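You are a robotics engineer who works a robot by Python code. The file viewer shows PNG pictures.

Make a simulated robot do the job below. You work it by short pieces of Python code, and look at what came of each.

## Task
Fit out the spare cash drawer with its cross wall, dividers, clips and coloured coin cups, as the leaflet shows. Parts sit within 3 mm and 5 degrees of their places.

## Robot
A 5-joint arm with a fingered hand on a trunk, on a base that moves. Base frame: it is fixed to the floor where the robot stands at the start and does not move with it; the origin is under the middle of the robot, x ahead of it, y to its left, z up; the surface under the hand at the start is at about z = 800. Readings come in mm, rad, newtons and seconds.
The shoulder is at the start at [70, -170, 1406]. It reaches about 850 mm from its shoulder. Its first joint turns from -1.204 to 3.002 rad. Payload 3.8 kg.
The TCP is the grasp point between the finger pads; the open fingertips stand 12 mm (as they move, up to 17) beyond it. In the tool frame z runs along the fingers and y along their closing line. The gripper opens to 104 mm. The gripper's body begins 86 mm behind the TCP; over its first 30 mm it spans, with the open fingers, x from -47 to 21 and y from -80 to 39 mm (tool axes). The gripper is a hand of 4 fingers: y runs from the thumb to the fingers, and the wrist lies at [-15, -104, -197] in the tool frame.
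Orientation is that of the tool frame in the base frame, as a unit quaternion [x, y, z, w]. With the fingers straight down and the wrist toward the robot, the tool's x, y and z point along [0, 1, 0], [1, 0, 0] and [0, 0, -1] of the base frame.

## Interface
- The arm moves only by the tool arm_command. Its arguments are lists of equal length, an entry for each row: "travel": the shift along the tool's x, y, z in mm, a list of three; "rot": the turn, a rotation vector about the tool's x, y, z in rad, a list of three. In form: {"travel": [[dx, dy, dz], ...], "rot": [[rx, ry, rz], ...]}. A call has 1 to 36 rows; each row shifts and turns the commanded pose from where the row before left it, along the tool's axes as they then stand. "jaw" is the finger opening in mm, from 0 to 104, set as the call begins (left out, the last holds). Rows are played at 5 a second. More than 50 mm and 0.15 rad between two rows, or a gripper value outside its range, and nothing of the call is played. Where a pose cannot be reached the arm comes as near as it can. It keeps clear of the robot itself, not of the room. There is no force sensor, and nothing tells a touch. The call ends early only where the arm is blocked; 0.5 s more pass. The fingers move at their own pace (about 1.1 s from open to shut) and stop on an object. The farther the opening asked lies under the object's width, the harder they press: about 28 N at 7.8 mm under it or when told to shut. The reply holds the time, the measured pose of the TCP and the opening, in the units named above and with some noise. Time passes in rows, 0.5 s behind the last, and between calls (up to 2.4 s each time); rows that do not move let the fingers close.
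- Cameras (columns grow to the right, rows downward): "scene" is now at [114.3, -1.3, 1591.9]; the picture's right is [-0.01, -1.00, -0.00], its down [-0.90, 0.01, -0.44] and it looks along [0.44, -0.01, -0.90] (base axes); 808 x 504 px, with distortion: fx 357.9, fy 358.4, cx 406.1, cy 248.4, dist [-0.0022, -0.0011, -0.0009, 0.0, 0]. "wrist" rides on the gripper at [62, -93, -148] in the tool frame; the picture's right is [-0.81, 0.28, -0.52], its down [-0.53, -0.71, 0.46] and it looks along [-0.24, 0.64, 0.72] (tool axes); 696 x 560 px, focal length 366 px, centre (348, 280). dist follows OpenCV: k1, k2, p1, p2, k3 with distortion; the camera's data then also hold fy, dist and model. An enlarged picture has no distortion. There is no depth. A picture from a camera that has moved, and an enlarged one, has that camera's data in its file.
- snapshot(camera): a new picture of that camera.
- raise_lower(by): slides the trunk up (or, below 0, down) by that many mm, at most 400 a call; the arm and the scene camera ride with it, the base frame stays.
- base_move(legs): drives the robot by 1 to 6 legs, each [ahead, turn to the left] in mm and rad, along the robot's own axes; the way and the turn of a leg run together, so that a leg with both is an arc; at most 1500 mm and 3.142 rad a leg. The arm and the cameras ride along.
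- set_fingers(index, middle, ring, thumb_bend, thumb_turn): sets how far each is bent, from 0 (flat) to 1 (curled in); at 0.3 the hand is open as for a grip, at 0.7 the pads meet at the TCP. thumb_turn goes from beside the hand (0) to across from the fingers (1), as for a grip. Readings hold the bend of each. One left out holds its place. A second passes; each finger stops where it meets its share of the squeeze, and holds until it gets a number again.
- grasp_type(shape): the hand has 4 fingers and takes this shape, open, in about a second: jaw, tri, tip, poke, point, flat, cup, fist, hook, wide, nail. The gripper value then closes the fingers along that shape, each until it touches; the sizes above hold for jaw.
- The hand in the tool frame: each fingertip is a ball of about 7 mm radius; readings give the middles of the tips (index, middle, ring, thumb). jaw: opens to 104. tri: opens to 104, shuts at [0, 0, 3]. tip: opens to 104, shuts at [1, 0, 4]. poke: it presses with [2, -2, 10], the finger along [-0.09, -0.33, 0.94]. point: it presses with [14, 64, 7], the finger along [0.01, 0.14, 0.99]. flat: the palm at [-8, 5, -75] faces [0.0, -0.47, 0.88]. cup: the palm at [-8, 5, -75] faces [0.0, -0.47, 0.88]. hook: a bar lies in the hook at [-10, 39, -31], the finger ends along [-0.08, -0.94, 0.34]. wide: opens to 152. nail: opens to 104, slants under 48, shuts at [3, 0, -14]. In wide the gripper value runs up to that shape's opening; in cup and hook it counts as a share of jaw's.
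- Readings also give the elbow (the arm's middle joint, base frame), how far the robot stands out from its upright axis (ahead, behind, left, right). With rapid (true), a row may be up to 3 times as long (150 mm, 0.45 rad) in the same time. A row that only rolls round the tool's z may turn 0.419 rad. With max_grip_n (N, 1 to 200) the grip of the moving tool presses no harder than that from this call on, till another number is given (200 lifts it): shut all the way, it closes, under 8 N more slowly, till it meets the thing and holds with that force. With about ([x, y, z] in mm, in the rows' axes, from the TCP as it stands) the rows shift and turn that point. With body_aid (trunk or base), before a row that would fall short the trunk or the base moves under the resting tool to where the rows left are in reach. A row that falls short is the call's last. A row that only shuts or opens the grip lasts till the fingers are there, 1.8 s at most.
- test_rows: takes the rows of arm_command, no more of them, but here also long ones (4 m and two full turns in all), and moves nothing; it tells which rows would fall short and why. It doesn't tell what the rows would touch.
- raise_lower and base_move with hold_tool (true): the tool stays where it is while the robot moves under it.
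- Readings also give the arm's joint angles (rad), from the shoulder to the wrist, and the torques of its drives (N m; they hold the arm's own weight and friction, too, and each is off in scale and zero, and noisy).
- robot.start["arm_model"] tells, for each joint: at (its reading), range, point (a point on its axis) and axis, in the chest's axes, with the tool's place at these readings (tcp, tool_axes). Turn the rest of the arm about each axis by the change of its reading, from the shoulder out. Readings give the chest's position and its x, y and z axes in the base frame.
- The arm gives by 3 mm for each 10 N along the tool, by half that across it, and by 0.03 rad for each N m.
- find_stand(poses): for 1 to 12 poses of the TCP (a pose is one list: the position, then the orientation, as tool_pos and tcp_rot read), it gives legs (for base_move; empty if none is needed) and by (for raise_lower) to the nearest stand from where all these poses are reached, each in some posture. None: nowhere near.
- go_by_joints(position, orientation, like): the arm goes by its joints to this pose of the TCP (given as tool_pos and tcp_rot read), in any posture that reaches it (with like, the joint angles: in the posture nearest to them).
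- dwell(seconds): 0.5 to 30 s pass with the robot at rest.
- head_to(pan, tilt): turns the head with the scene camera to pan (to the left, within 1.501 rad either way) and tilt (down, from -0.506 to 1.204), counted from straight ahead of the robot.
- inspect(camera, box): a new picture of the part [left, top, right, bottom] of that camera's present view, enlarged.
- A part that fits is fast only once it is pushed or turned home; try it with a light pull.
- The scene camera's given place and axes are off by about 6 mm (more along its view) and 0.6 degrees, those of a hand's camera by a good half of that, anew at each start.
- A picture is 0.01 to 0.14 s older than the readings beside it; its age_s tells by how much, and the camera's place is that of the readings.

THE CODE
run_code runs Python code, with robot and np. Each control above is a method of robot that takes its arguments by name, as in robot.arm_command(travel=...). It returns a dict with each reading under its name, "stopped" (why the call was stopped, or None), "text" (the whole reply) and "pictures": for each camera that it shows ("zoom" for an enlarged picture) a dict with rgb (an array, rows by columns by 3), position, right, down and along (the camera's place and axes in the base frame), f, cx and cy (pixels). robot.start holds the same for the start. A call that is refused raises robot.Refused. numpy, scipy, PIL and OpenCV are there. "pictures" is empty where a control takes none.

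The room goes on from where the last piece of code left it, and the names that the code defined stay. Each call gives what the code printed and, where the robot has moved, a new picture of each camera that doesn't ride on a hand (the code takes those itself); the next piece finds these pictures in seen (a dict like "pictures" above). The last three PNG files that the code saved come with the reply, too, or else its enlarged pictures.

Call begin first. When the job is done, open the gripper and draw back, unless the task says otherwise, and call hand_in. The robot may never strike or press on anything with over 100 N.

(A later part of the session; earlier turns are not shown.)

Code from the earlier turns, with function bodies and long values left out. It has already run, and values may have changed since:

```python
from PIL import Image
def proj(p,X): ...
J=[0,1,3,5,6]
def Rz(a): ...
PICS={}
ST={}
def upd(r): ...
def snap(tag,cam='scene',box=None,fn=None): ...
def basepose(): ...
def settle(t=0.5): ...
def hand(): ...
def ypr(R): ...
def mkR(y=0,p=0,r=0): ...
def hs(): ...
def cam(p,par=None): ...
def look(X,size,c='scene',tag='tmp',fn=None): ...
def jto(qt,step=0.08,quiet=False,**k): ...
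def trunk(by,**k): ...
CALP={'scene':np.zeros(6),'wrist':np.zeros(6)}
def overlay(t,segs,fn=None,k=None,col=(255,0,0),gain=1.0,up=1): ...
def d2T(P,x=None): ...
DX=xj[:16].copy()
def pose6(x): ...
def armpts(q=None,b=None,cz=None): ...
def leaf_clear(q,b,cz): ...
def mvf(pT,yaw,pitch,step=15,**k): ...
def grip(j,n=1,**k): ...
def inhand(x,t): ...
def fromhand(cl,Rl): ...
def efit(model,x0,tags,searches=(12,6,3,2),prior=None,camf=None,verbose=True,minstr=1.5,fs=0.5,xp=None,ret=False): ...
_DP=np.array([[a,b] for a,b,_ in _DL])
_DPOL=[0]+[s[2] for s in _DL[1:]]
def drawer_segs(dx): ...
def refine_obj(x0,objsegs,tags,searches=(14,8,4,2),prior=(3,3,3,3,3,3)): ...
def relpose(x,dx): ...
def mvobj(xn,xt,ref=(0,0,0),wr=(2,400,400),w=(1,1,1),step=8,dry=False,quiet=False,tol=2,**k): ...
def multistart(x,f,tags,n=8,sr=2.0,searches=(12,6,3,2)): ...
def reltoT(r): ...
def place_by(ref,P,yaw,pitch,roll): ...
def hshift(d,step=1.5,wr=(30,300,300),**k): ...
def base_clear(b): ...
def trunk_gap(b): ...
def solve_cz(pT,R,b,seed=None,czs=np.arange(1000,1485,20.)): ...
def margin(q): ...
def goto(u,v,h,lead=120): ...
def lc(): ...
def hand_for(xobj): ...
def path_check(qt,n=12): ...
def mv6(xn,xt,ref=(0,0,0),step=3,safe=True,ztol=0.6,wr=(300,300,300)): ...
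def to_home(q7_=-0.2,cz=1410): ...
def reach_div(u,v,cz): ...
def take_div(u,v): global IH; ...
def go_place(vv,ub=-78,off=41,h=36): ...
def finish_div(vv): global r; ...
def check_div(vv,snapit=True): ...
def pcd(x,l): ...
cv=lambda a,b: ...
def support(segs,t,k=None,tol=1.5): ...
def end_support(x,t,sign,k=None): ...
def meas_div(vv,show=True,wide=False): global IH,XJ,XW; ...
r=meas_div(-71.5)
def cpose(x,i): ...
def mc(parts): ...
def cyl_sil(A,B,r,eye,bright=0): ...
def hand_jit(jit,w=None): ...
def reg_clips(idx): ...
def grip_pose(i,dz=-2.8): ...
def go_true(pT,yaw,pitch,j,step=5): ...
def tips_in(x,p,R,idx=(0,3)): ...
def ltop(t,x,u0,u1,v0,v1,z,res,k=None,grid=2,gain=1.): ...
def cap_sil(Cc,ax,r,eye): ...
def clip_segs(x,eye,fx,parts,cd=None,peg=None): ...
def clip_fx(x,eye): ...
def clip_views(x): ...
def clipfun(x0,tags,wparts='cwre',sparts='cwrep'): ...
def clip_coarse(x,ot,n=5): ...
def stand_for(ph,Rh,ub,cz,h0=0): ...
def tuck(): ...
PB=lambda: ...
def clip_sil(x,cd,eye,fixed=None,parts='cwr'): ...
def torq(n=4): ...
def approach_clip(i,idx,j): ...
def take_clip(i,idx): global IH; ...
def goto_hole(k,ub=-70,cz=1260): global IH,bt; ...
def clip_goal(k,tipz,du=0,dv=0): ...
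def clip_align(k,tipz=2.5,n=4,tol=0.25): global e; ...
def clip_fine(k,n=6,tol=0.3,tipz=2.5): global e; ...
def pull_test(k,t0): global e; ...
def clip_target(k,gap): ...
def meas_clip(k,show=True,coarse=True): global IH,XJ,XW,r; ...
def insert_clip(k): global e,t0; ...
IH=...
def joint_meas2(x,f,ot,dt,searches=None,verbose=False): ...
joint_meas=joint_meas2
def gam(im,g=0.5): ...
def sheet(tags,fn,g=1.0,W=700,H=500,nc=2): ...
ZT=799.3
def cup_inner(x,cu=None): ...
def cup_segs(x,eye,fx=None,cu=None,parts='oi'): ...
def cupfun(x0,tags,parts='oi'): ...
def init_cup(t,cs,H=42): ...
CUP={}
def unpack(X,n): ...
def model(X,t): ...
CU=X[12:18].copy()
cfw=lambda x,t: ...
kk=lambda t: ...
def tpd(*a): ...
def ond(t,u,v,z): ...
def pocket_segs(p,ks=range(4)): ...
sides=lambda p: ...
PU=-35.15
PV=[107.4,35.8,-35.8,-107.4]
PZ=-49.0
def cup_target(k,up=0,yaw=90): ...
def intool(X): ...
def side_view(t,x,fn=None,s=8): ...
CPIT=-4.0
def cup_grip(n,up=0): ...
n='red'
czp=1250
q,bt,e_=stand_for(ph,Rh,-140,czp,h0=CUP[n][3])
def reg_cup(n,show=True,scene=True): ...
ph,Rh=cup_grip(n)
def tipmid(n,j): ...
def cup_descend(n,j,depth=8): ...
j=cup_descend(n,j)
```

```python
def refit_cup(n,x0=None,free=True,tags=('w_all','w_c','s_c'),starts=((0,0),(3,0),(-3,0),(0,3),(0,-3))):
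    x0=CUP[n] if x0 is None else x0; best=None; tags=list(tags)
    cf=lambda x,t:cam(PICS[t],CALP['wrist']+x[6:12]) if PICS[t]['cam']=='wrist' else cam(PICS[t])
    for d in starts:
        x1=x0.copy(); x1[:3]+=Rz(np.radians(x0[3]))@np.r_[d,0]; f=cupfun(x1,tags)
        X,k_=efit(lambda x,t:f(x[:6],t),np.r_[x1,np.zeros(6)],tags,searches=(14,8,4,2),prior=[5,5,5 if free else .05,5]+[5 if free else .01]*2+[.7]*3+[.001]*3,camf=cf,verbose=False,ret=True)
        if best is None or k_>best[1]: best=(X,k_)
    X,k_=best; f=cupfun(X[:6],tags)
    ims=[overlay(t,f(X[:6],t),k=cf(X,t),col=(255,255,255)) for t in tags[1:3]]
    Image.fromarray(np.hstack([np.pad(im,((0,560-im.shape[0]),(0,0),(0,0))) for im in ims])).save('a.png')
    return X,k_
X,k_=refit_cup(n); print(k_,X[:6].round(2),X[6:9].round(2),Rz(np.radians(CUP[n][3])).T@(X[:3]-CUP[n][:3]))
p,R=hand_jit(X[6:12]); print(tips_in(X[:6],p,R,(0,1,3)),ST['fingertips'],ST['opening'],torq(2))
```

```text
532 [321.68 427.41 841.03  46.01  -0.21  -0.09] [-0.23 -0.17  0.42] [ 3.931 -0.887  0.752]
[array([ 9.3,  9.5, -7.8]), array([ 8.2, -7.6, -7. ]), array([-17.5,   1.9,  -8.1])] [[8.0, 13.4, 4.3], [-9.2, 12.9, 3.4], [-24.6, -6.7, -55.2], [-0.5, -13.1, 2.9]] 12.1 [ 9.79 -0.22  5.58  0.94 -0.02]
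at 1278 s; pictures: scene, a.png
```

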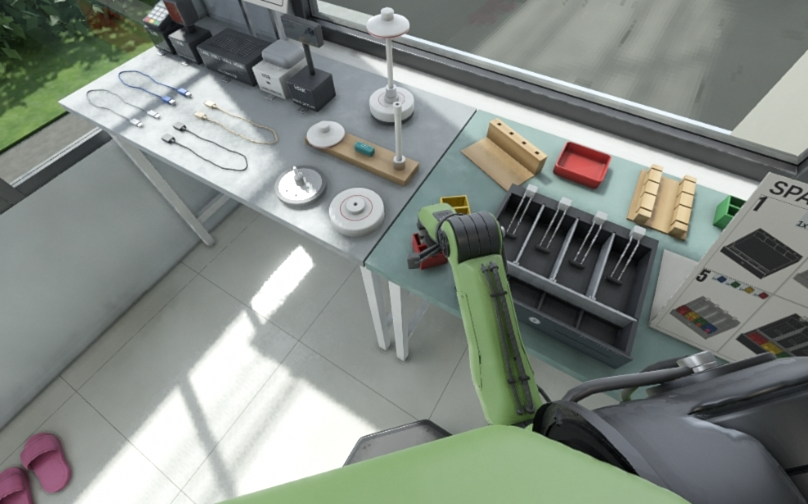

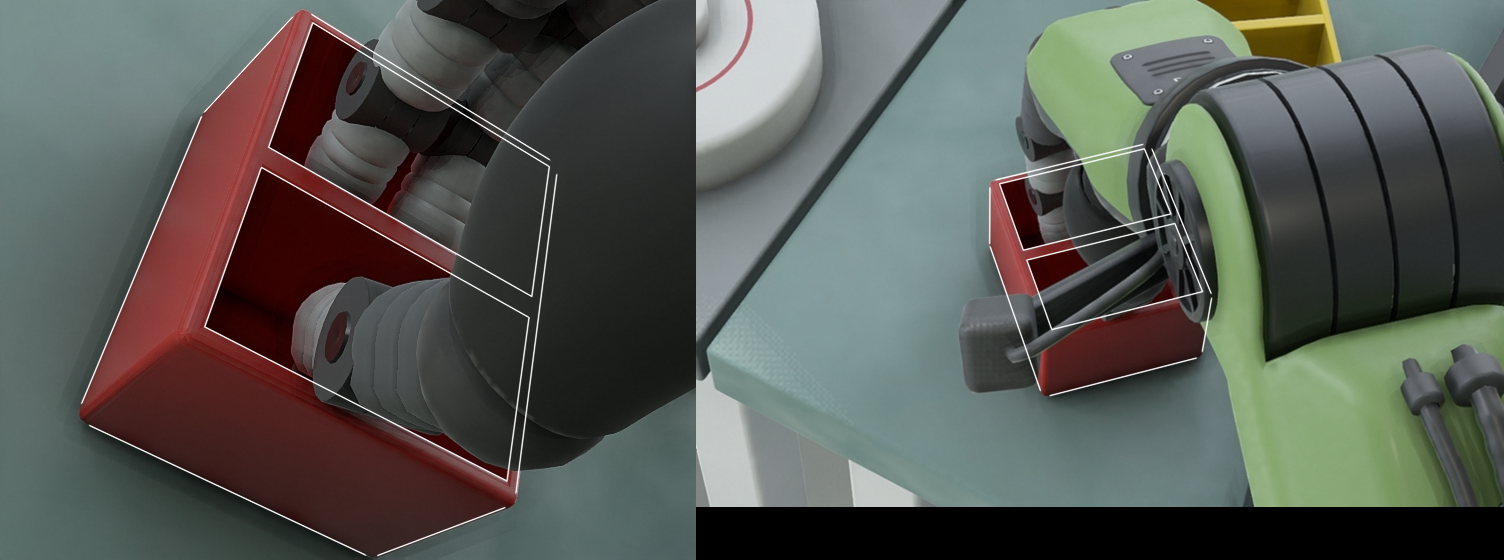

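```python
CUP[n]=np.r_[X[:2],ZT+CU[2],X[3],0,0]
trunk(3)
j=reg_cup(n,False)
p,R=hand(); xn=np.r_[p,0,0,0]; xt=xn.copy(); xt[:3]+=Rz(np.radians(CUP[n][3]))@np.array([2.0,-1.0,0]); xt[3]=1.2
mvobj(xn,xt,wr=(100,100,300),step=1)
j=reg_cup(n); X,k_=refit_cup(n); print(k_,X[:6].round(2)); p,R=hand_jit(X[6:12]); print(tips_in(X[:6],p,R,(0,1,3)))
```

```text
n 432 jit [0.54 0.58 1.25] tips [array([ 9.3,  9.3, -4.6]), array([ 8.3, -7.9, -3.8]), array([-17.4,   1.6,  -5. ])] [44.3 -3.8  0.2]
 plan resid [-0.27  0.27  0.  ] [-0.67 -0.64 -0.08] q [ 0.033 -0.006  2.047 -1.368 -0.029]
n 450 jit [-0.7   0.29  1.63] tips [array([11.4,  8.1, -4.9]), array([10.6, -9. , -3.9]), array([-15.3,   0.1,  -5.2])] [45.2 -3.8 -0.6]
584 [321.28 427.24 841.65  46.06  -0.23  -0.12]
[array([11.5,  8.1, -5.1]), array([10.6, -9.1, -4. ]), array([-15.2,   0. ,  -5.3])]
at 1281 s; pictures: scene, a.png
```

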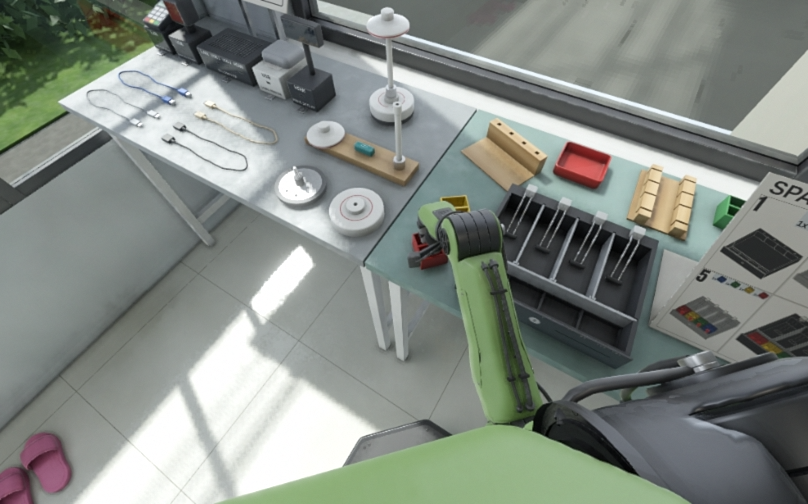

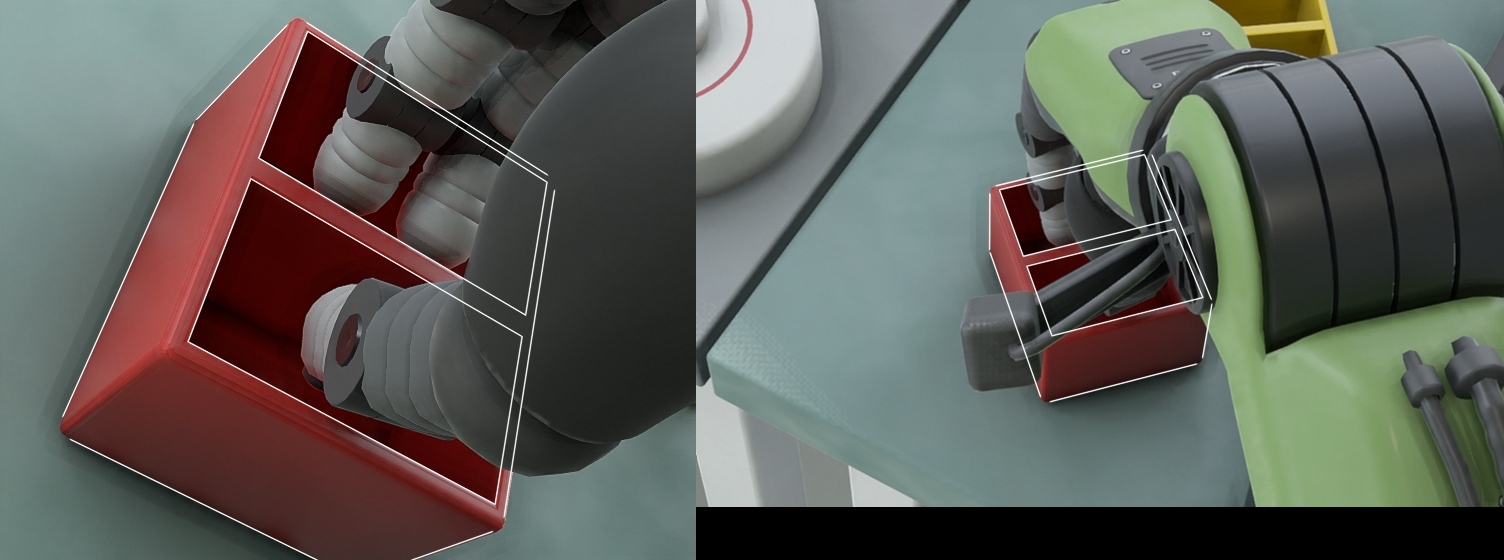

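```python
def cup_views(x):
    c,R=pose6(x); snap('w_all','wrist'); ot=['w_all']
    for nm,cm,s in(('w_c','wrist',115),('s_c','scene',115)):
        if look(c+R@np.array([0,0,-12.]),s,cm,tag=nm) is not None: ot.append(nm)
    return ot
def cup_inhand(n,x=None,show=True):
    global IH
    x=fromhand(*IH) if x is None else x; ot=cup_views(x); wt=[t for t in ot if t[0]=='w']
    x1,k_=multistart(x,cupfun(x,wt),wt,n=4,sr=3.0,searches=(30,16,8,3))
    x1,k_=refine_obj(x1,cupfun(x1,wt),wt,searches=(4,2))
    print('n',k_,'cup',x1.round(1),'change',(x1-x).round(1)); 
    if k_>250: IH=inhand(x1,'w_all')
    p,R=hand(); print(' tips',tips_in(x1,*hand_jit(np.zeros(6)),(0,1,3)),ST['opening'])
    if show:
        f=cupfun(x1,ot); ims=[overlay(t,f(x1,t),col=(255,255,255)) for t in ot[1:]]
        Image.fromarray(np.hstack([np.pad(im,((0,560-im.shape[0]),(0,0),(0,0))) for im in ims])).save('a.png')
    return x1
grip(0,n=3,max_grip_n=6); grip(0,max_grip_n=10)
p,R=hand(); c,Rc=pose6(CUP[n]); IH=(R.T@(c-p),R.T@Rc)
x=cup_inhand(n,show=False)
trunk(15); x=cup_inhand(n)
```

```text
open 0.2 [0.7, 0.7, 1.0, 0.7, 1.0] [[9.6, 5.7, 3.7], [-9.1, 7.5, 4.1], [-24.8, -5.8, -63.6], [0.5, -8.5, 3.1]]
open 0.2 [0.69, 0.7, 1.0, 0.7, 1.0] [[7.6, 5.9, 4.9], [-8.2, 6.5, 4.1], [-24.9, -3.8, -65.7], [0.5, -8.5, 3.1]]
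n 427 cup [320.2 425.6 842.7  46.3  -0.1   0.9] change [-1.5 -1.8  2.4  0.3 -0.1  0.9]
 tips [array([ 5.9,  7.8, -6.8]), array([ 6.1, -8. , -5.5]), array([-8.8,  1. , -5.8])] 0.2
n 409 cup [318.5 425.2 856.6  46.2   0.2   1.2] change [-0.  -0.   0.1 -0.1  0.4  0.2]
 tips [array([ 5.9,  7.7, -6.9]), array([ 6.2, -8.1, -5.6]), array([-8.7,  0.9, -5.9])] 0.2
at 1285 s; pictures: scene, a.png
```

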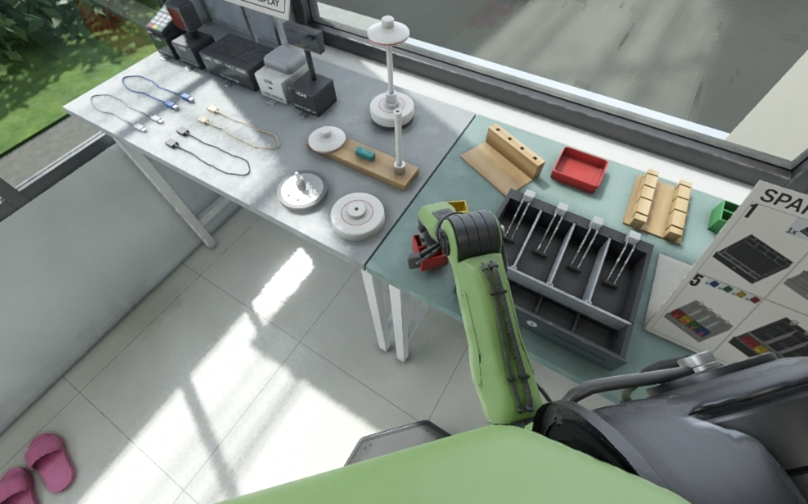

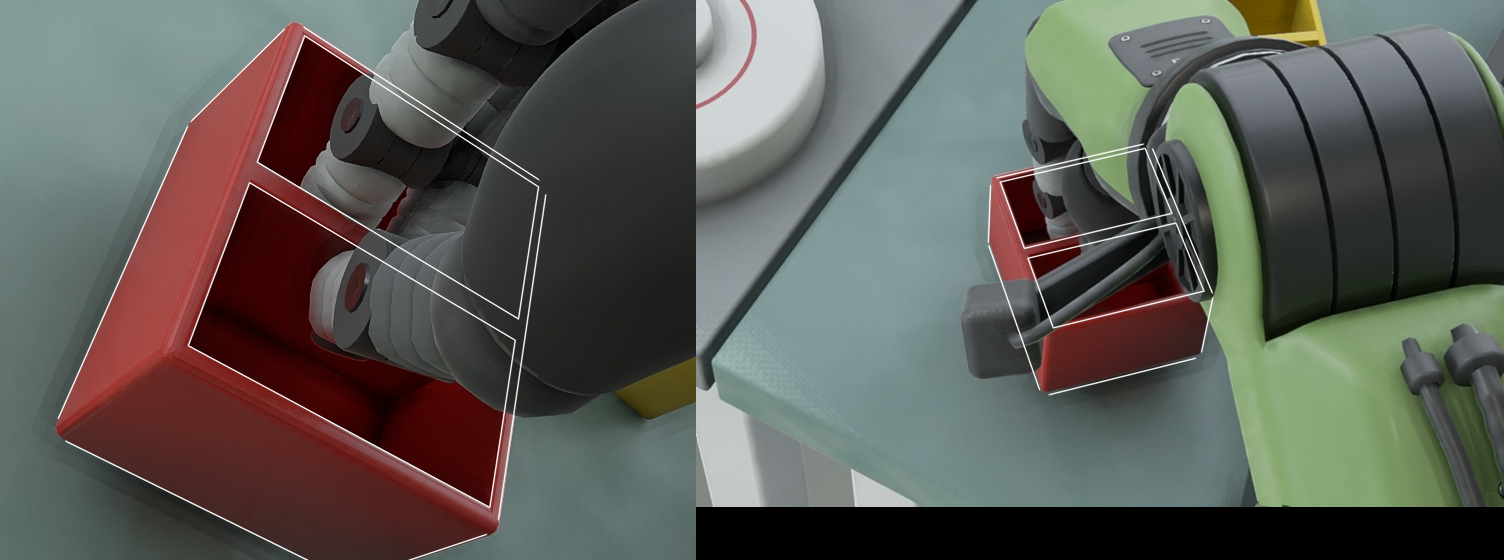

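```python
def cup_to_pocket(k,ub=-165,off=35,h=35,yaw=90,back=150):
    trunk(1440-ST['chest position'][2])
    upd(robot.base_move(legs=[[-float(back),0.0]])); settle()
    goto(ub,192+PV[k]+off,h,lead=100)
    x=cup_inhand(n,show=False)
    ph,Rh=hand_for(cup_target(k,0,yaw)); b=basepose()
    cz,qt=solve_cz(ph,Rh,b,czs=np.arange(1000,1485,10.))[0]; print(round(cz),qt[J],margin(qt),ypr(Rh),leaf_clear(qt,b,cz).round())
    P,l=path_check(qt); assert P[:,2].min()>985 and l>25
    jto(qt); upd(robot.head_to(pan=-0.7,tilt=1.0)); settle(); hs()
    x=cup_inhand(n)
    return cz
k=0
czq=cup_to_pocket(0)
```

```text
base [-165.8  334.7] 34.99
n 440 cup [ 322.4  490.1 1025.7   35.9   -0.     0.8] change [ 0.2  0.  -0.1 -1.2 -0.3 -0.3]
 tips [array([ 5.6,  7.9, -6.8]), array([ 5.2, -7.5, -5.3]), array([-8.6,  0.5, -6.1])] 0.2
1230 [-0.903  1.866  2.004  0.149  1.091] 0.2485425838335218 [89.997 -3.932 -1.389] [281. 194. 196. 236. 260. 236.]
path: tcp min [ 312.  269. 1003.] max [ 424.  490. 1065.] leaflet gap 234
hand T [ 312.1  298.1 1060.4] ypr [89.95 -4.01 -1.29] open 0.2 q [-0.901  1.866  2.004  0.152  1.093] base [-166.3  334.6] 34.99 chest z 1438.7
hand T [ 312.1  297.9 1060.3] ypr [89.94 -4.03 -1.3 ] open 0.2 q [-0.901  1.866  2.004  0.152  1.093] base [-166.4  334.4] 34.99 chest z 1438.7
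n 441 cup [ 313.   298.4 1062.5   89.8    0.4    0.9] change [ 0.5 -0.1  0.   0.1  0.5  0.8]
 tips [array([ 5.8,  8.3, -6.9]), array([ 6.5, -7.8, -6. ]), array([-8.4,  0.9, -6.2])] 0.2
at 1311 s; pictures: scene, a.png
```

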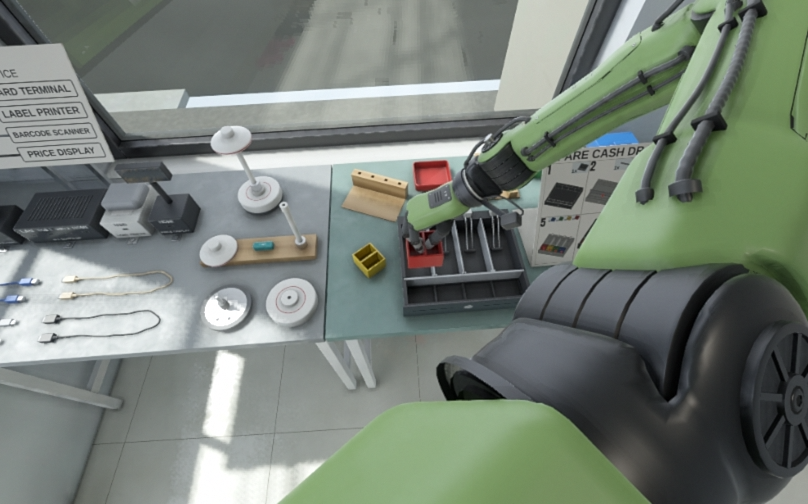

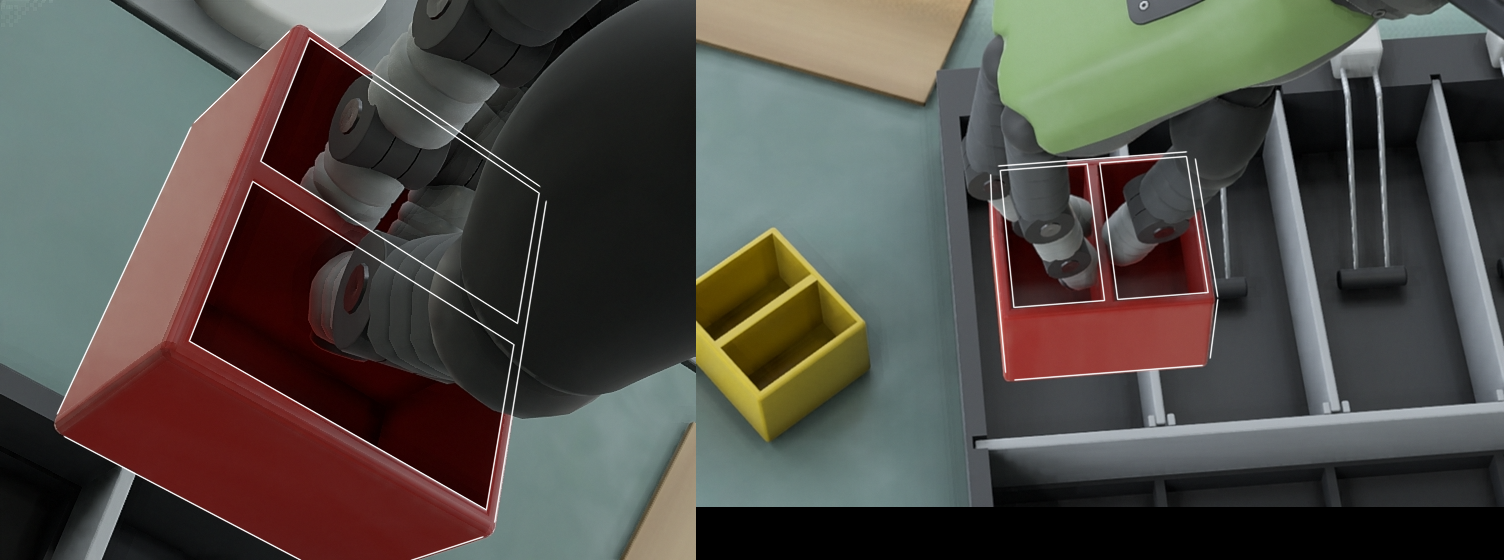

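```python
def meas_cup(k,show=True,yaw=90,parts='oi'):
    global IH,XW,XJ,r
    x=fromhand(*IH); ot=cup_views(x); wt=[t for t in ot if t[0]=='w']
    x1,k_=multistart(x,cupfun(x,wt,parts),wt,n=3,sr=1.5,searches=(16,8,3))
    x1,k_=refine_obj(x1,cupfun(x1,wt,parts),wt,searches=(4,2)); x=x1; dt=list(ot)
    V=[('w_d1',[-66,PV[k]-45,0],'wrist',110),('w_d2',[-66,PV[k]+45,0],'wrist',110),('w_d3',[-30,145,0],'wrist',120),('s_d1',[-30,130,0],'scene',130),('s_d2',[120,130,0],'scene',130),('s_d3',[-30,-130,0],'scene',130)]
    for nm,P,cm,s in V:
        if look(d2T(P),s,cm,tag=nm) is not None: dt.append(nm)
    f=cupfun(x,ot,parts)
    XJ,model,camf=joint_meas(x,f,ot,dt); XW=XJ[:6]
    r=relpose(XW,XJ[12:15]); c,R=pose6(r); e=c+R@[0,0,-CU[2]]-[PU,PV[k],PZ]; et=c-[PU,PV[k],0]
    print('bottom',e.round(2),'top',et.round(2),'ypr',r[3:].round(2),'n',k_,'jit',XJ[6:9].round(1),'drawer',XJ[12:15].round(2))
    assert k_>200,'poor fit'
    IH=inhand(x,'w_all')
    if show:
        ims=[overlay(t,model(XJ,t),k=camf(XJ,t),col=(255,255,255),gain=1.3) for t in ot[1:]]
        Image.fromarray(np.hstack([np.pad(im,((0,560-im.shape[0]),(0,0),(0,0))) for im in ims])).save('a.png')
    return e
def cup_goal(k,z,yaw=90): return reltoT(place_by([0,0,-CU[2]],[PU,PV[k],PZ+z],yaw,0,0))
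x=fromhand(*IH); trunk(913-x[2]); e=meas_cup(k)
```

```text
bottom [ 0.27 -1.35 60.74] top [ 0.23 -0.86 52.71] ypr [90.83  0.68 -0.04] n 432 jit [ 0.2 -0.1  0.8] drawer [347.46 191.74  -0.19]
at 1314 s; pictures: scene, a.png
```

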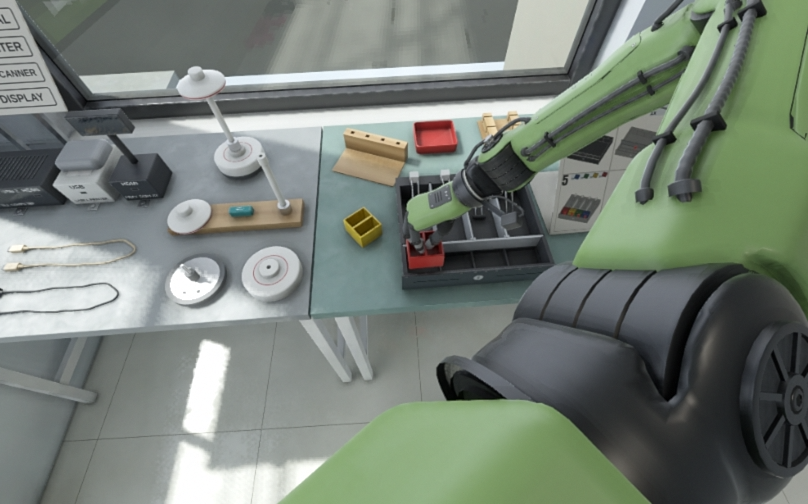

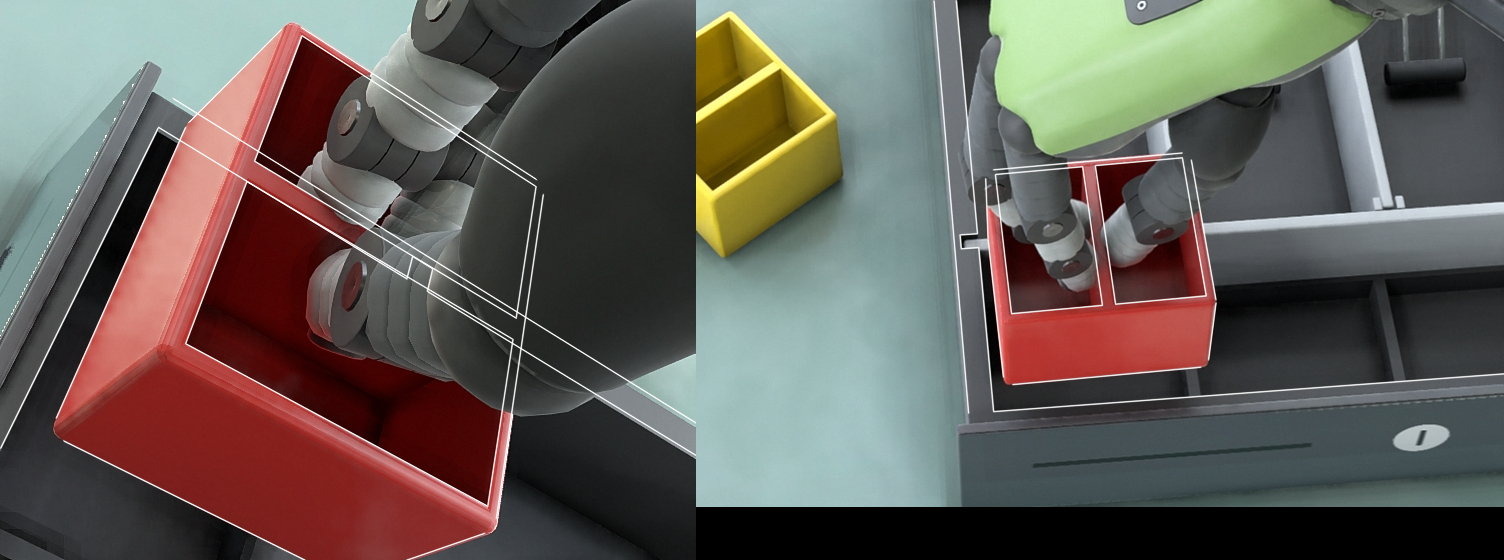

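```python
def cup_align(k,z,yaw=90,n=3,tol=0.45,parts='oi'):
    global e
    for i in range(n):
        dy=(r[3]-yaw+180)%360-180
        if max(abs(e[0]),abs(e[1]))<tol and abs(dy)<0.6 and max(abs(r[4]),abs(r[5]))<1.0: return True
        if not mv6(XW,cup_goal(k,z,yaw),ref=[0,0,-CU[2]],step=2,ztol=1.0): return False
        e=meas_cup(k,yaw=yaw,parts=parts)
    dy=(r[3]-yaw+180)%360-180
    return max(abs(e[0]),abs(e[1]))<tol and abs(dy)<0.6
print(cup_align(k,60))
```

```text
mv6 trunk -1.3 resid [-0. -0.] [ 0. -0. -0.] marg 0.25
bottom [ 0.37 -0.43 58.92] top [ 0.29 -0.49 50.9 ] ypr [90.25 -0.09 -0.12] n 431 jit [-0.  -0.1  1.5] drawer [347.51 191.73  -0.17]
True
at 1316 s; pictures: scene, a.png
```

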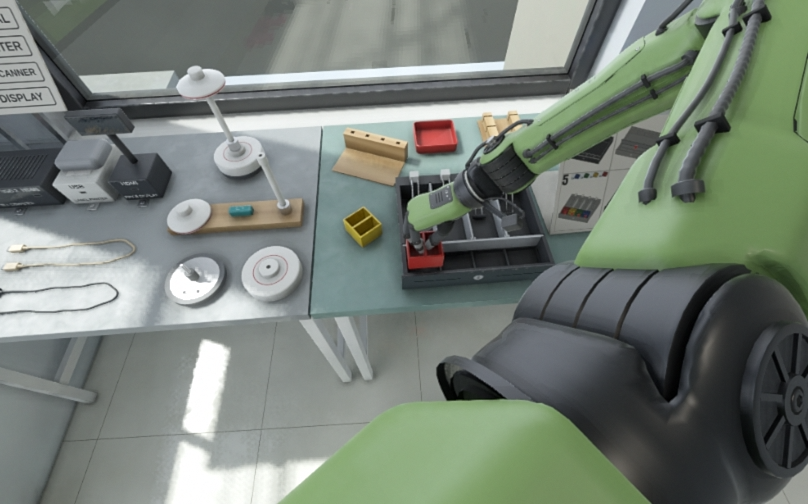

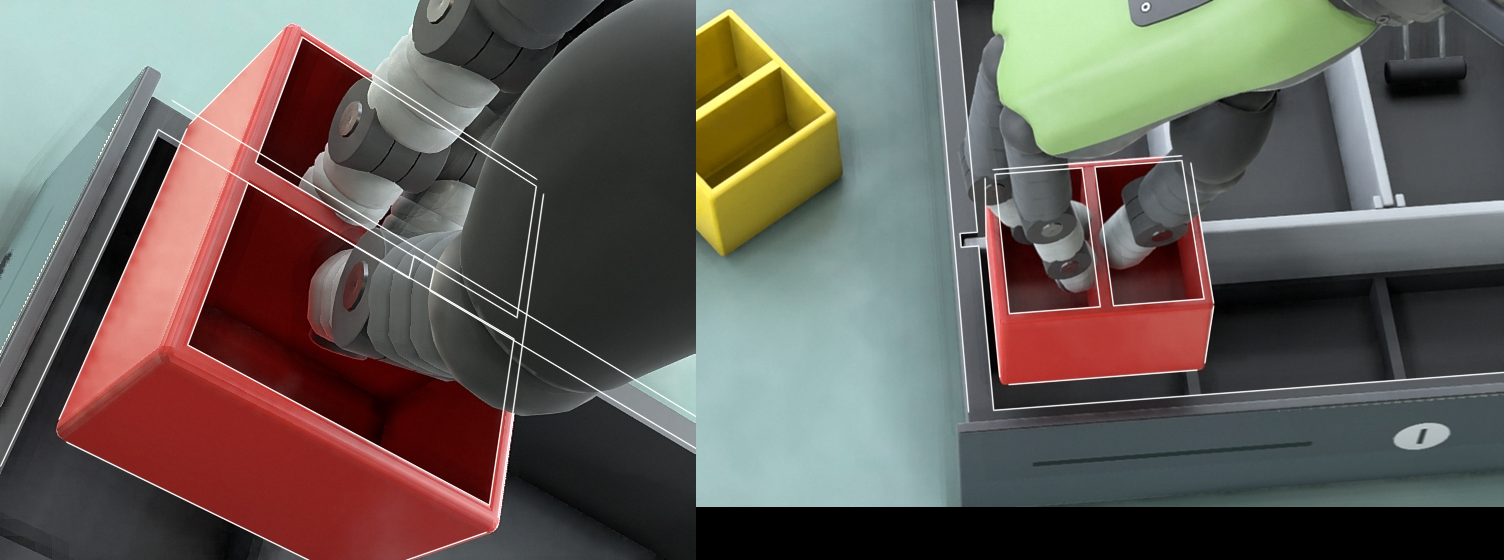

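```python
t0=torq()
trunk(-20); print(torq(2)-t0); e=meas_cup(k,show=False)
trunk(17-e[2]); print(torq(2)-t0); e=meas_cup(k)
```

```text
[-0.03 -0.24 -0.03 -0.02  0.  ]
bottom [-1.03 -0.13 40.51] top [-0.6  -0.3  32.49] ypr [89.71 -0.23  0.61] n 435 jit [ 0.2 -0.5 -0.1] drawer [347.62 191.62  -0.14]
[ 0.17 -0.08  0.07 -0.05  0.03]
bottom [-0.35  0.5  17.26] top [-0.66  0.    9.23] ypr [88.84 -0.71 -0.42] n 379 jit [ 0.7 -0.1 -0.7] drawer [347.53 191.71  -0.16]
at 1324 s; pictures: scene, a.png
```

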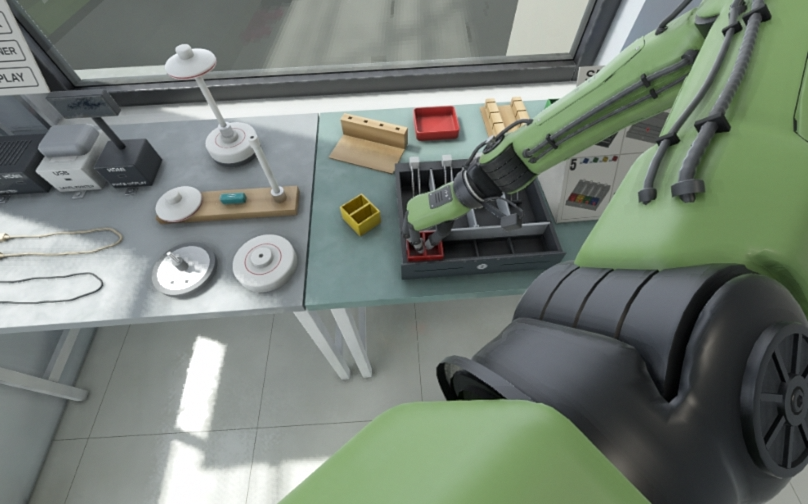

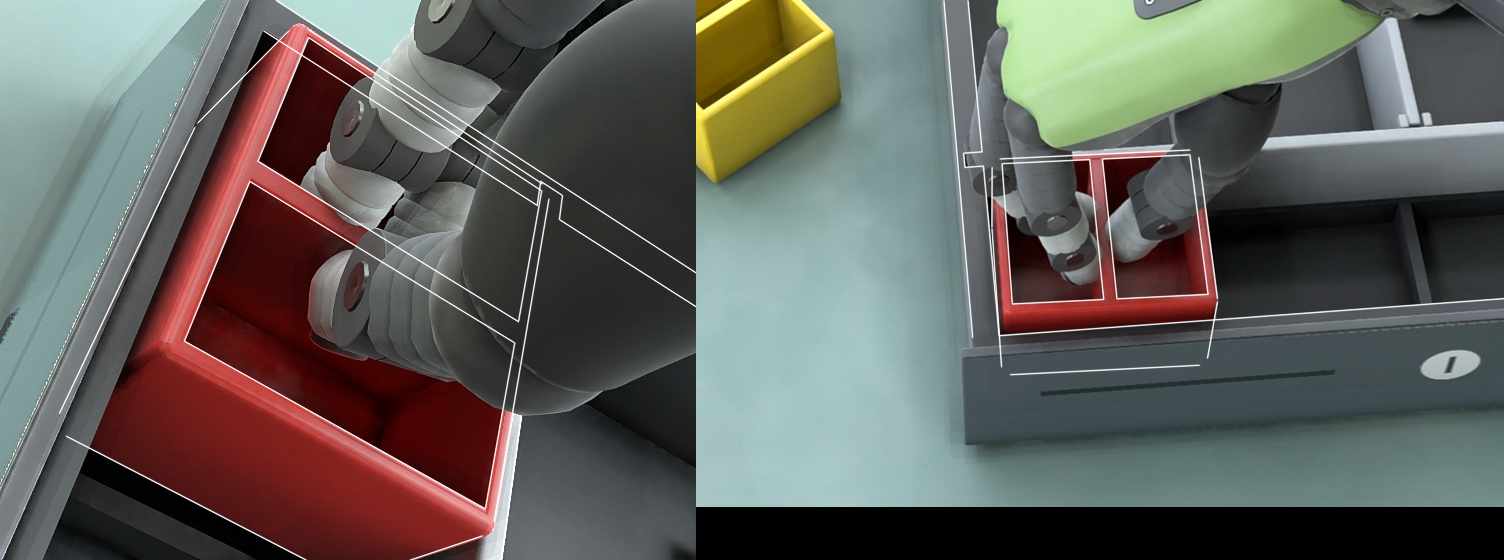

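```python
print(cup_align(k,17,n=1,tol=0.6))
t0=torq()
for z in(8,3):
    trunk(z-e[2]); d=torq(2)-t0; print(d); e=meas_cup(k)
    if e[2]>z+1.5 or np.abs(d).max()>0.8: print('STUCK'); break
```

```text
mv6 trunk -1.3 resid [-0. -0.] [ 0. -0. -0.] marg 0.25
bottom [ 1.1 -0.6 14. ] top [ 1.36 -0.37  5.98] ypr [89.98  0.32  0.36] n 430 jit [0.7 2.8 2.6] drawer [347.56 191.62  -0.15]
False
[ 0.23  0.13 -0.08 -0.01 -0.04]
bottom [-0.22 -0.56 14.25] top [-1.66 -0.37  6.2 ] ypr [89.25  0.24 -2.02] n 293 jit [-1.3 -2.3  0.3] drawer [347.58 191.63  -0.14]
STUCK
at 1330 s; pictures: scene, a.png
```

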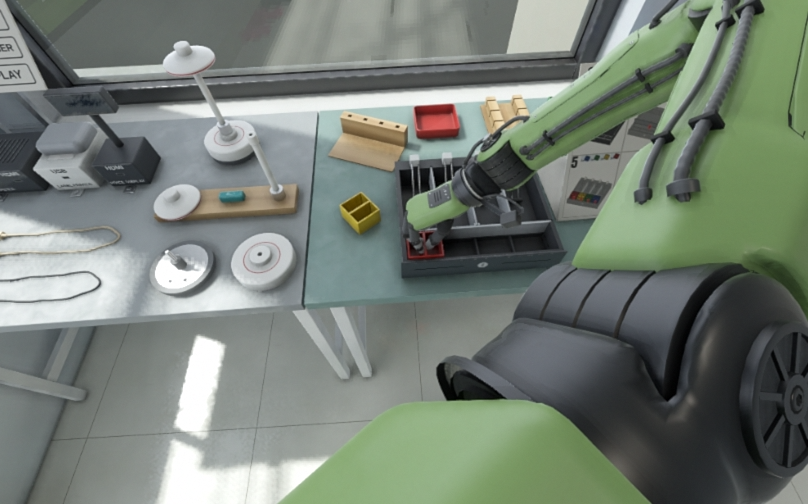

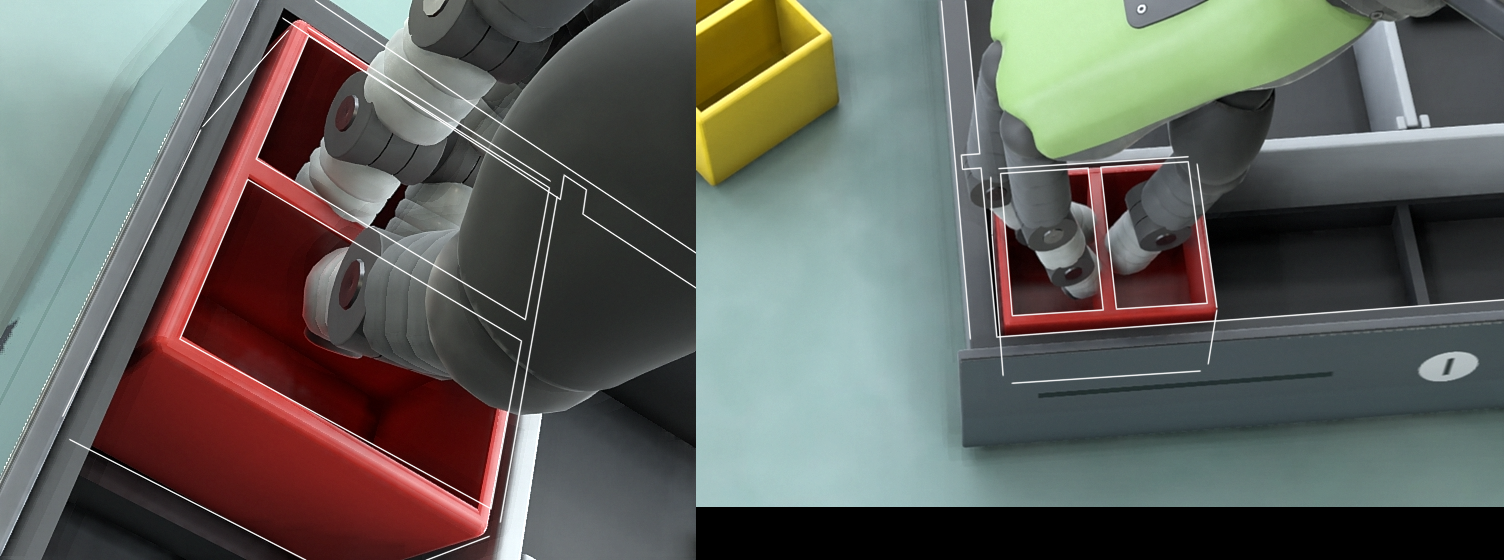

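```python
HC=[((8,6.5,4.3),(9.5,18,-8.5),8),((9.5,18,-8.5),(11,26,-34),9),((11,26,-34),(12,25,-80),11),
    ((-8.5,7,4),(-8,20,-7),8),((-8,20,-7),(-8,32,-32),9),((-8,32,-32),(-8,28,-80),11),((-25,-5,-62),(-27,28,-42),11),((-27,28,-42),(-28,28,-85),11),
    ((0,-8.5,3),(0,-17,-15.5),9),((0,-17,-15.5),(0,-30,-42),11),((0,-30,-42),(-3,-42,-85),18),((-12,12,-95),(-15,-60,-130),33),((-15,-60,-130),(-15,-104,-197),42)]
def seg_dist(P0,P1,A,B):
    "distance between segments P0-P1[i] and A-B, by sampling A-B"
    S=A+np.linspace(0,1,12)[:,None]*(B-A); D=P1-P0; L2=(D*D).sum(1)
    t=np.clip(((S[None]-P0)*D[:,None]).sum(2)/L2[:,None],0,1); return np.linalg.norm(P0+t[...,None]*D[:,None]-S[None],axis=2).min(1)
def box_hit(eye,P,c,R,lo,hi):
    o=R.T@(eye-c); D=(P-eye)@R; D[np.abs(D)<1e-9]=1e-9
    t0_=(np.array(lo)-o)/D; t1_=(np.array(hi)-o)/D; tn=np.minimum(t0_,t1_).max(1); tf=np.maximum(t0_,t1_).min(1)
    return (tn<tf)&(tn<1-2.5/np.linalg.norm(D,axis=1))&(tf>0)
DBOX=[([-79,-153,-58],[-66.0,153,0.5]),([-66,142,-58],[189,151,0]),([-66,-151,-58],[189,-142,0]),([-2.2,-143,-50],[2.2,143,-2])]
PLACED={}
def visible(P,t,cups=(),drawer=True,handcaps=True):
    eye=cam(PICS[t])['position']; ok=np.ones(len(P),bool); p,R=hand()
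    if handcaps:
        for A,B,r_ in HC: ok&=seg_dist(eye,P,p+R@np.array(A,float),p+R@np.array(B,float))>r_
        if PICS[t]['cam']=='scene':
            cp=p+R@np.array([62,-93,-148.]); ok&=seg_dist(eye,P,cp,p+R@np.array([0,-90,-175.]))>16
    if drawer:
        c=d2T([0,0,0]); Rd=Rz(np.radians(DX[2]))
        for lo,hi in DBOX: ok&=~box_hit(eye,P,c,Rd,lo,hi)
    for xc in cups:
        c,Rc=pose6(xc); ok&=~box_hit(eye,P,c,Rc,[-CU[0]/2-1,-CU[1]/2-1,-CU[2]-1],[CU[0]/2+1,CU[1]/2+1,1])
    return ok
def vis_runs(segs,t,step=2.0,**kw):
    runs=[]
    for i,(A,B,pol) in enumerate(segs):
        A=np.array(A,float); B=np.array(B,float); m=max(3,int(np.linalg.norm(B-A)/step)); s=np.linspace(0,1,m)
        ok=visible(A+s[:,None]*(B-A),t,**kw); d=np.diff(np.r_[0,ok,0].astype(int))
        for a,b_ in zip(np.where(d==1)[0],np.where(d==-1)[0]-1):
            if b_-a>=2: runs.append((i,s[a],s[b_]))
    return runs
cut=lambda segs,runs:[(segs[i][0]+a*(segs[i][1]-segs[i][0]),segs[i][0]+b_*(segs[i][1]-segs[i][0]),segs[i][2]) for i,a,b_ in runs]
def cupfun_v(x0,tags,others=()):
    f=cupfun(x0,tags); RU={t:vis_runs(f(x0,t),t,cups=list(others)) for t in tags}
    return lambda x,t,cu=None:cut(f(x,t,cu),RU[t])
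def meas_cup(k,show=True,yaw=90,parts=None):
    global IH,XW,XJ,r
    x=fromhand(*IH); ot=cup_views(x); wt=[t for t in ot if t[0]=='w']; oth=list(PLACED.values())
    x1,k_=multistart(x,cupfun_v(x,wt,oth),wt,n=3,sr=1.5,searches=(16,8,3))
    x1,k_=refine_obj(x1,cupfun_v(x1,wt,oth),wt,searches=(4,2)); x=x1; dt=list(ot)
    V=[('w_d1',[-66,PV[k]-45,0],'wrist',110),('w_d2',[-66,PV[k]+45,0],'wrist',110),('w_d3',[-30,145,0],'wrist',120),('s_d1',[-30,130,0],'scene',130),('s_d2',[120,130,0],'scene',130),('s_d3',[-30,-130,0],'scene',130)]
    for nm,P,cm,s in V:
        if look(d2T(P),s,cm,tag=nm) is not None: dt.append(nm)
    f=cupfun_v(x,ot,oth)
    dsegs=lambda dx:drawer_segs(dx)+pock(dx)
    def pock(dx):
        out=[]
        for v in(-71.6,0,71.6):
            for s in(-1.98,1.98): out.append((d2T([-62,v+s,-37.4],np.r_[dx,DX[3]]),d2T([-8,v+s,-37.4],np.r_[dx,DX[3]]),0))
        return out
    ds0=dsegs(DX[:3]); RU={t:vis_runs(ds0,t,step=4,cups=[x]+oth) for t in dt}
    K0={t:cam(PICS[t]) for t in dt}
    camf=lambda X,t:cam(PICS[t],CALP['wrist']+X[6:12]) if PICS[t]['cam']=='wrist' else K0[t]
    model=lambda X,t:(f(X[:6],t) if t in ot else [])+cut(dsegs(X[12:15]),RU[t])
    best=None
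    for S in((6,4,2),(14,8,4,2)):
        X,m=efit(model,np.r_[x,np.zeros(6),DX[:3]],dt,searches=S,prior=[5]*6+[.7]*3+[.001]*3+[.5,.5,.1],verbose=False,camf=camf,ret=True)
        if best is None or m>best[1]: best=(X,m)
    XJ=best[0]; XW=XJ[:6]
    r=relpose(XW,XJ[12:15]); c,R=pose6(r); e=c+R@[0,0,-CU[2]]-[PU,PV[k],PZ]; et=c-[PU,PV[k],0]
    print('bottom',e.round(2),'top',et.round(2),'ypr',r[3:].round(2),'n',k_,best[1],'jit',XJ[6:9].round(1),'drawer',XJ[12:15].round(2))
    assert k_>150,'poor fit'
    IH=inhand(x,'w_all')
    if show:
        ims=[overlay(t,model(XJ,t),k=camf(XJ,t),col=(255,255,255),gain=1.3) for t in ot[1:]]
        Image.fromarray(np.hstack([np.pad(im,((0,560-im.shape[0]),(0,0),(0,0))) for im in ims])).save('a.png')
    return e
import time; t_=time.time()
e=meas_cup(k); print(time.time()-t_); e=meas_cup(k); print(IH[0],hand()[0])
```

```text
bottom [-1.76 -0.81 11.21] top [-0.73 -0.75  3.18] ypr [89.24  0.11  1.44] n 241 1267 jit [-1.5 -0.9 -0.2] drawer [347.58 191.62  -0.14]
1044.818438053131
bottom [-1.74 -0.81 11.21] top [-0.72 -0.75  3.17] ypr [89.24  0.11  1.41] n 239 1266 jit [-1.5 -0.9 -0.2] drawer [347.58 191.62  -0.14]
[-0.452  0.042 -1.99 ] [313.273 298.126 861.332]
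at 1330 s; pictures: a.png
```

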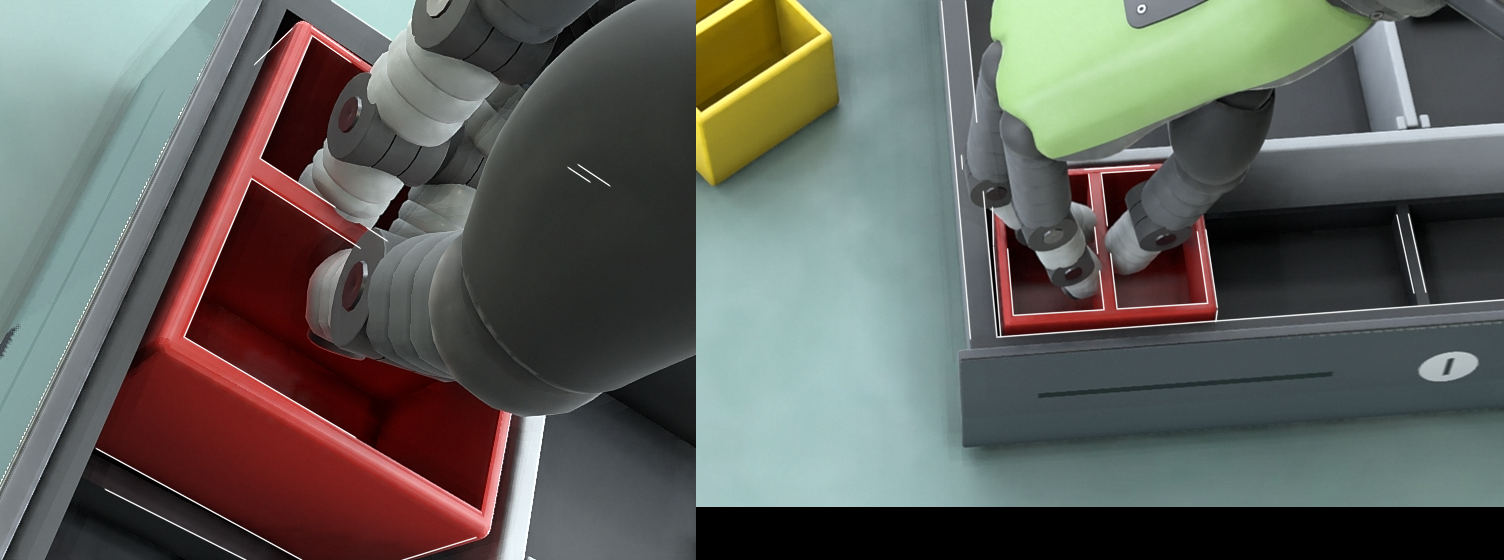

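```python
import datetime; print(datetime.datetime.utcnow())
t_=time.time(); t1_=time.process_time(); a=np.linalg.svd(np.random.rand(300,300)); print(time.time()-t_,time.process_time()-t1_)
t_=time.time(); snap('t','wrist'); print('snap',time.time()-t_)
t_=time.time(); look(hand()[0],100,'scene'); print('look',time.time()-t_)
t_=time.time(); 
for i in range(100): drawer_segs(DX[:3])
print('dsegs',time.time()-t_)
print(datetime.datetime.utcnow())
```

```text
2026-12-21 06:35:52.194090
0.08992409706115723 0.0545895510003902
snap 1.752202033996582
look 5.656156778335571
dsegs 0.011074066162109375
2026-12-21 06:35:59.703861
at 1330 s; pictures: 6802_zoom.png
```

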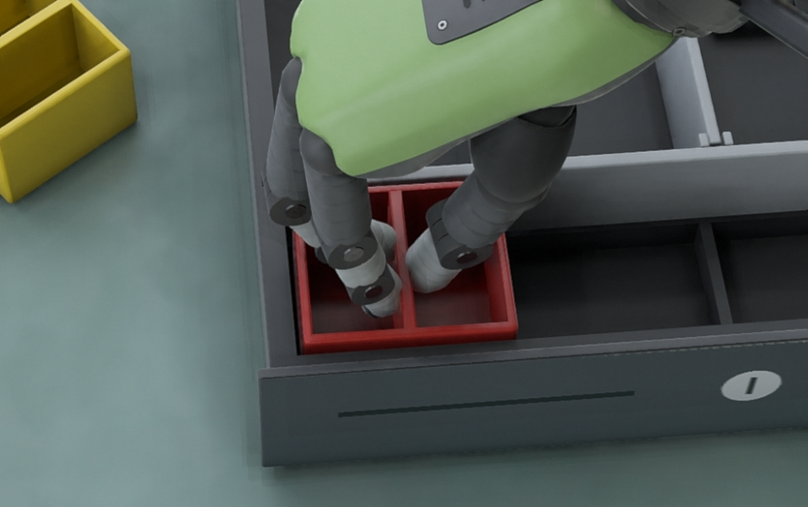

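```python
def look2(X,size,c,tag,p):
    k_=cam(p); X=np.array(X,float); uv=proj(k_,X)[0]; dep=(X-k_['position'])@k_['along']
    if dep<20: return None
    H,W=p['rgb'].shape[:2]; hw=max(size/2*p['f']/dep,W/12); hh=hw*H/W; hw=min(hw,W/2); hh=min(hh,H/2)
    if not(0<uv[0]<W and 0<uv[1]<H): return None
    cx=np.clip(uv[0],hw,W-hw); cy=np.clip(uv[1],hh,H-hh)
    return snap(tag,c,box=[round(cx-hw),round(cy-hh),round(cx+hw),round(cy+hh)])
def cup_views(x):
    c,R=pose6(x); w=snap('w_all','wrist'); s=snap('s_all','scene'); ot=['w_all']
    for nm,cm,p in(('w_c','wrist',w),('s_c','scene',s)):
        if look2(c+R@np.array([0,0,-12.]),125 if cm=='wrist' else 115,cm,nm,p) is not None: ot.append(nm)
    return ot
_PD=np.array([[[-62,v+s,-37.4],[-8,v+s,-37.4]] for v in(-71.6,0,71.6) for s in(-1.98,1.98)],float)
_DA=np.concatenate([np.array(_DP,float),_PD]); _DAP=list(_DPOL)+[0]*6
DBOX=[([-79,-153,-58],[-66.8,153,-0.3]),([-66,142.8,-58],[189,150.3,-0.3]),([-66,-150.3,-58],[189,-142.8,-0.3]),([-2.2,-143,-50],[2.2,143,-2])]
def meas_cup(k,show=True,yaw=90,parts=None):
    global IH,XW,XJ,r
    T=[time.time()]
    x=fromhand(*IH); ot=cup_views(x); wt=[t for t in ot if t[0]=='w']; oth=list(PLACED.values()); dt=list(ot)
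    for nm,P,cm,s in[('w_d1',[-66,PV[k]-55,0],'wrist',120),('s_d1',[60,135,0],'scene',200)]:
        if look2(d2T(P),s,cm,nm,PICS[cm[0]+'_all']) is not None: dt.append(nm)
    T.append(time.time())
    fw=cupfun_v(x,wt,oth); x1,k_=refine_obj(x,fw,wt,searches=(14,7,3,2))
    x2,k2=refine_obj(x,fw,wt,searches=(6,3,2))
    if k2>k_: x1,k_=x2,k2
    x=x1; f=cupfun_v(x,ot,oth); T.append(time.time())
    P0=d2T(_DA); ds0=[(P0[i,0],P0[i,1],_DAP[i]) for i in range(len(P0))]; DS={}
    for t in dt:
        k0=cam(PICS[t]); H,W=PICS[t]['rgb'].shape[:2]; L=[]
        for A,B,pol in cut(ds0,vis_runs(ds0,t,step=4,cups=[x]+oth)):
            S=A+np.linspace(0,1,30)[:,None]*(B-A); S=S[(S-k0['position'])@k0['along']>20]
            if len(S)<2: continue
            uv=proj(k0,S); S=S[(uv[:,0]>0)&(uv[:,0]<W)&(uv[:,1]>0)&(uv[:,1]<H)]
            if len(S)>1: L.append((S[0],S[-1],pol))
        DS[t]=L
    K0={t:cam(PICS[t]) for t in dt}; c0=d2T([0,0,0])
    camf=lambda X,t:cam(PICS[t],CALP['wrist']+X[6:12]) if PICS[t]['cam']=='wrist' else K0[t]
    def dmove(X,t):
        d=np.r_[X[12:14]-DX[:2],0]; return [(A+d,B+d,pol) for A,B,pol in DS[t]]
    model=lambda X,t:(f(X[:6],t) if t in ot else [])+dmove(X,t)
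    X,m=efit(model,np.r_[x,np.zeros(6),DX[:2]],dt,searches=(12,6,3,2),prior=[5]*6+[.7]*3+[.001]*3+[.3,.3],verbose=False,camf=camf,ret=True)
    XJ=np.r_[X,DX[2]]; XW=XJ[:6]; T.append(time.time())
    r=relpose(XW,XJ[12:15]); c,R=pose6(r); e=c+R@[0,0,-CU[2]]-[PU,PV[k],PZ]; et=c-[PU,PV[k],0]
    print('bottom',e.round(2),'top',et.round(2),'ypr',r[3:].round(2),'n',k_,m,'jit',XJ[6:9].round(1),'drawer',XJ[12:14].round(2),'s',np.diff(T).round())
    assert k_>150,'poor fit'
    IH=inhand(x,'w_all')
    if show:
        ims=[overlay(t,model(XJ,t),k=camf(XJ,t),col=(255,255,255),gain=1.3) for t in ot[1:]]
        Image.fromarray(np.hstack([np.pad(im,((0,560-im.shape[0]),(0,0),(0,0))) for im in ims])).save('a.png')
    return e
e=meas_cup(k)
```

```text
bottom [-1.25 -0.9  11.36] top [-0.68 -0.84  3.33] ypr [89.21  0.11  0.8 ] n 250 1066 jit [-1.5 -0.8  0.2] drawer [347.52 191.69] s [ 14. 110. 397.]
at 1330 s; pictures: a.png
```

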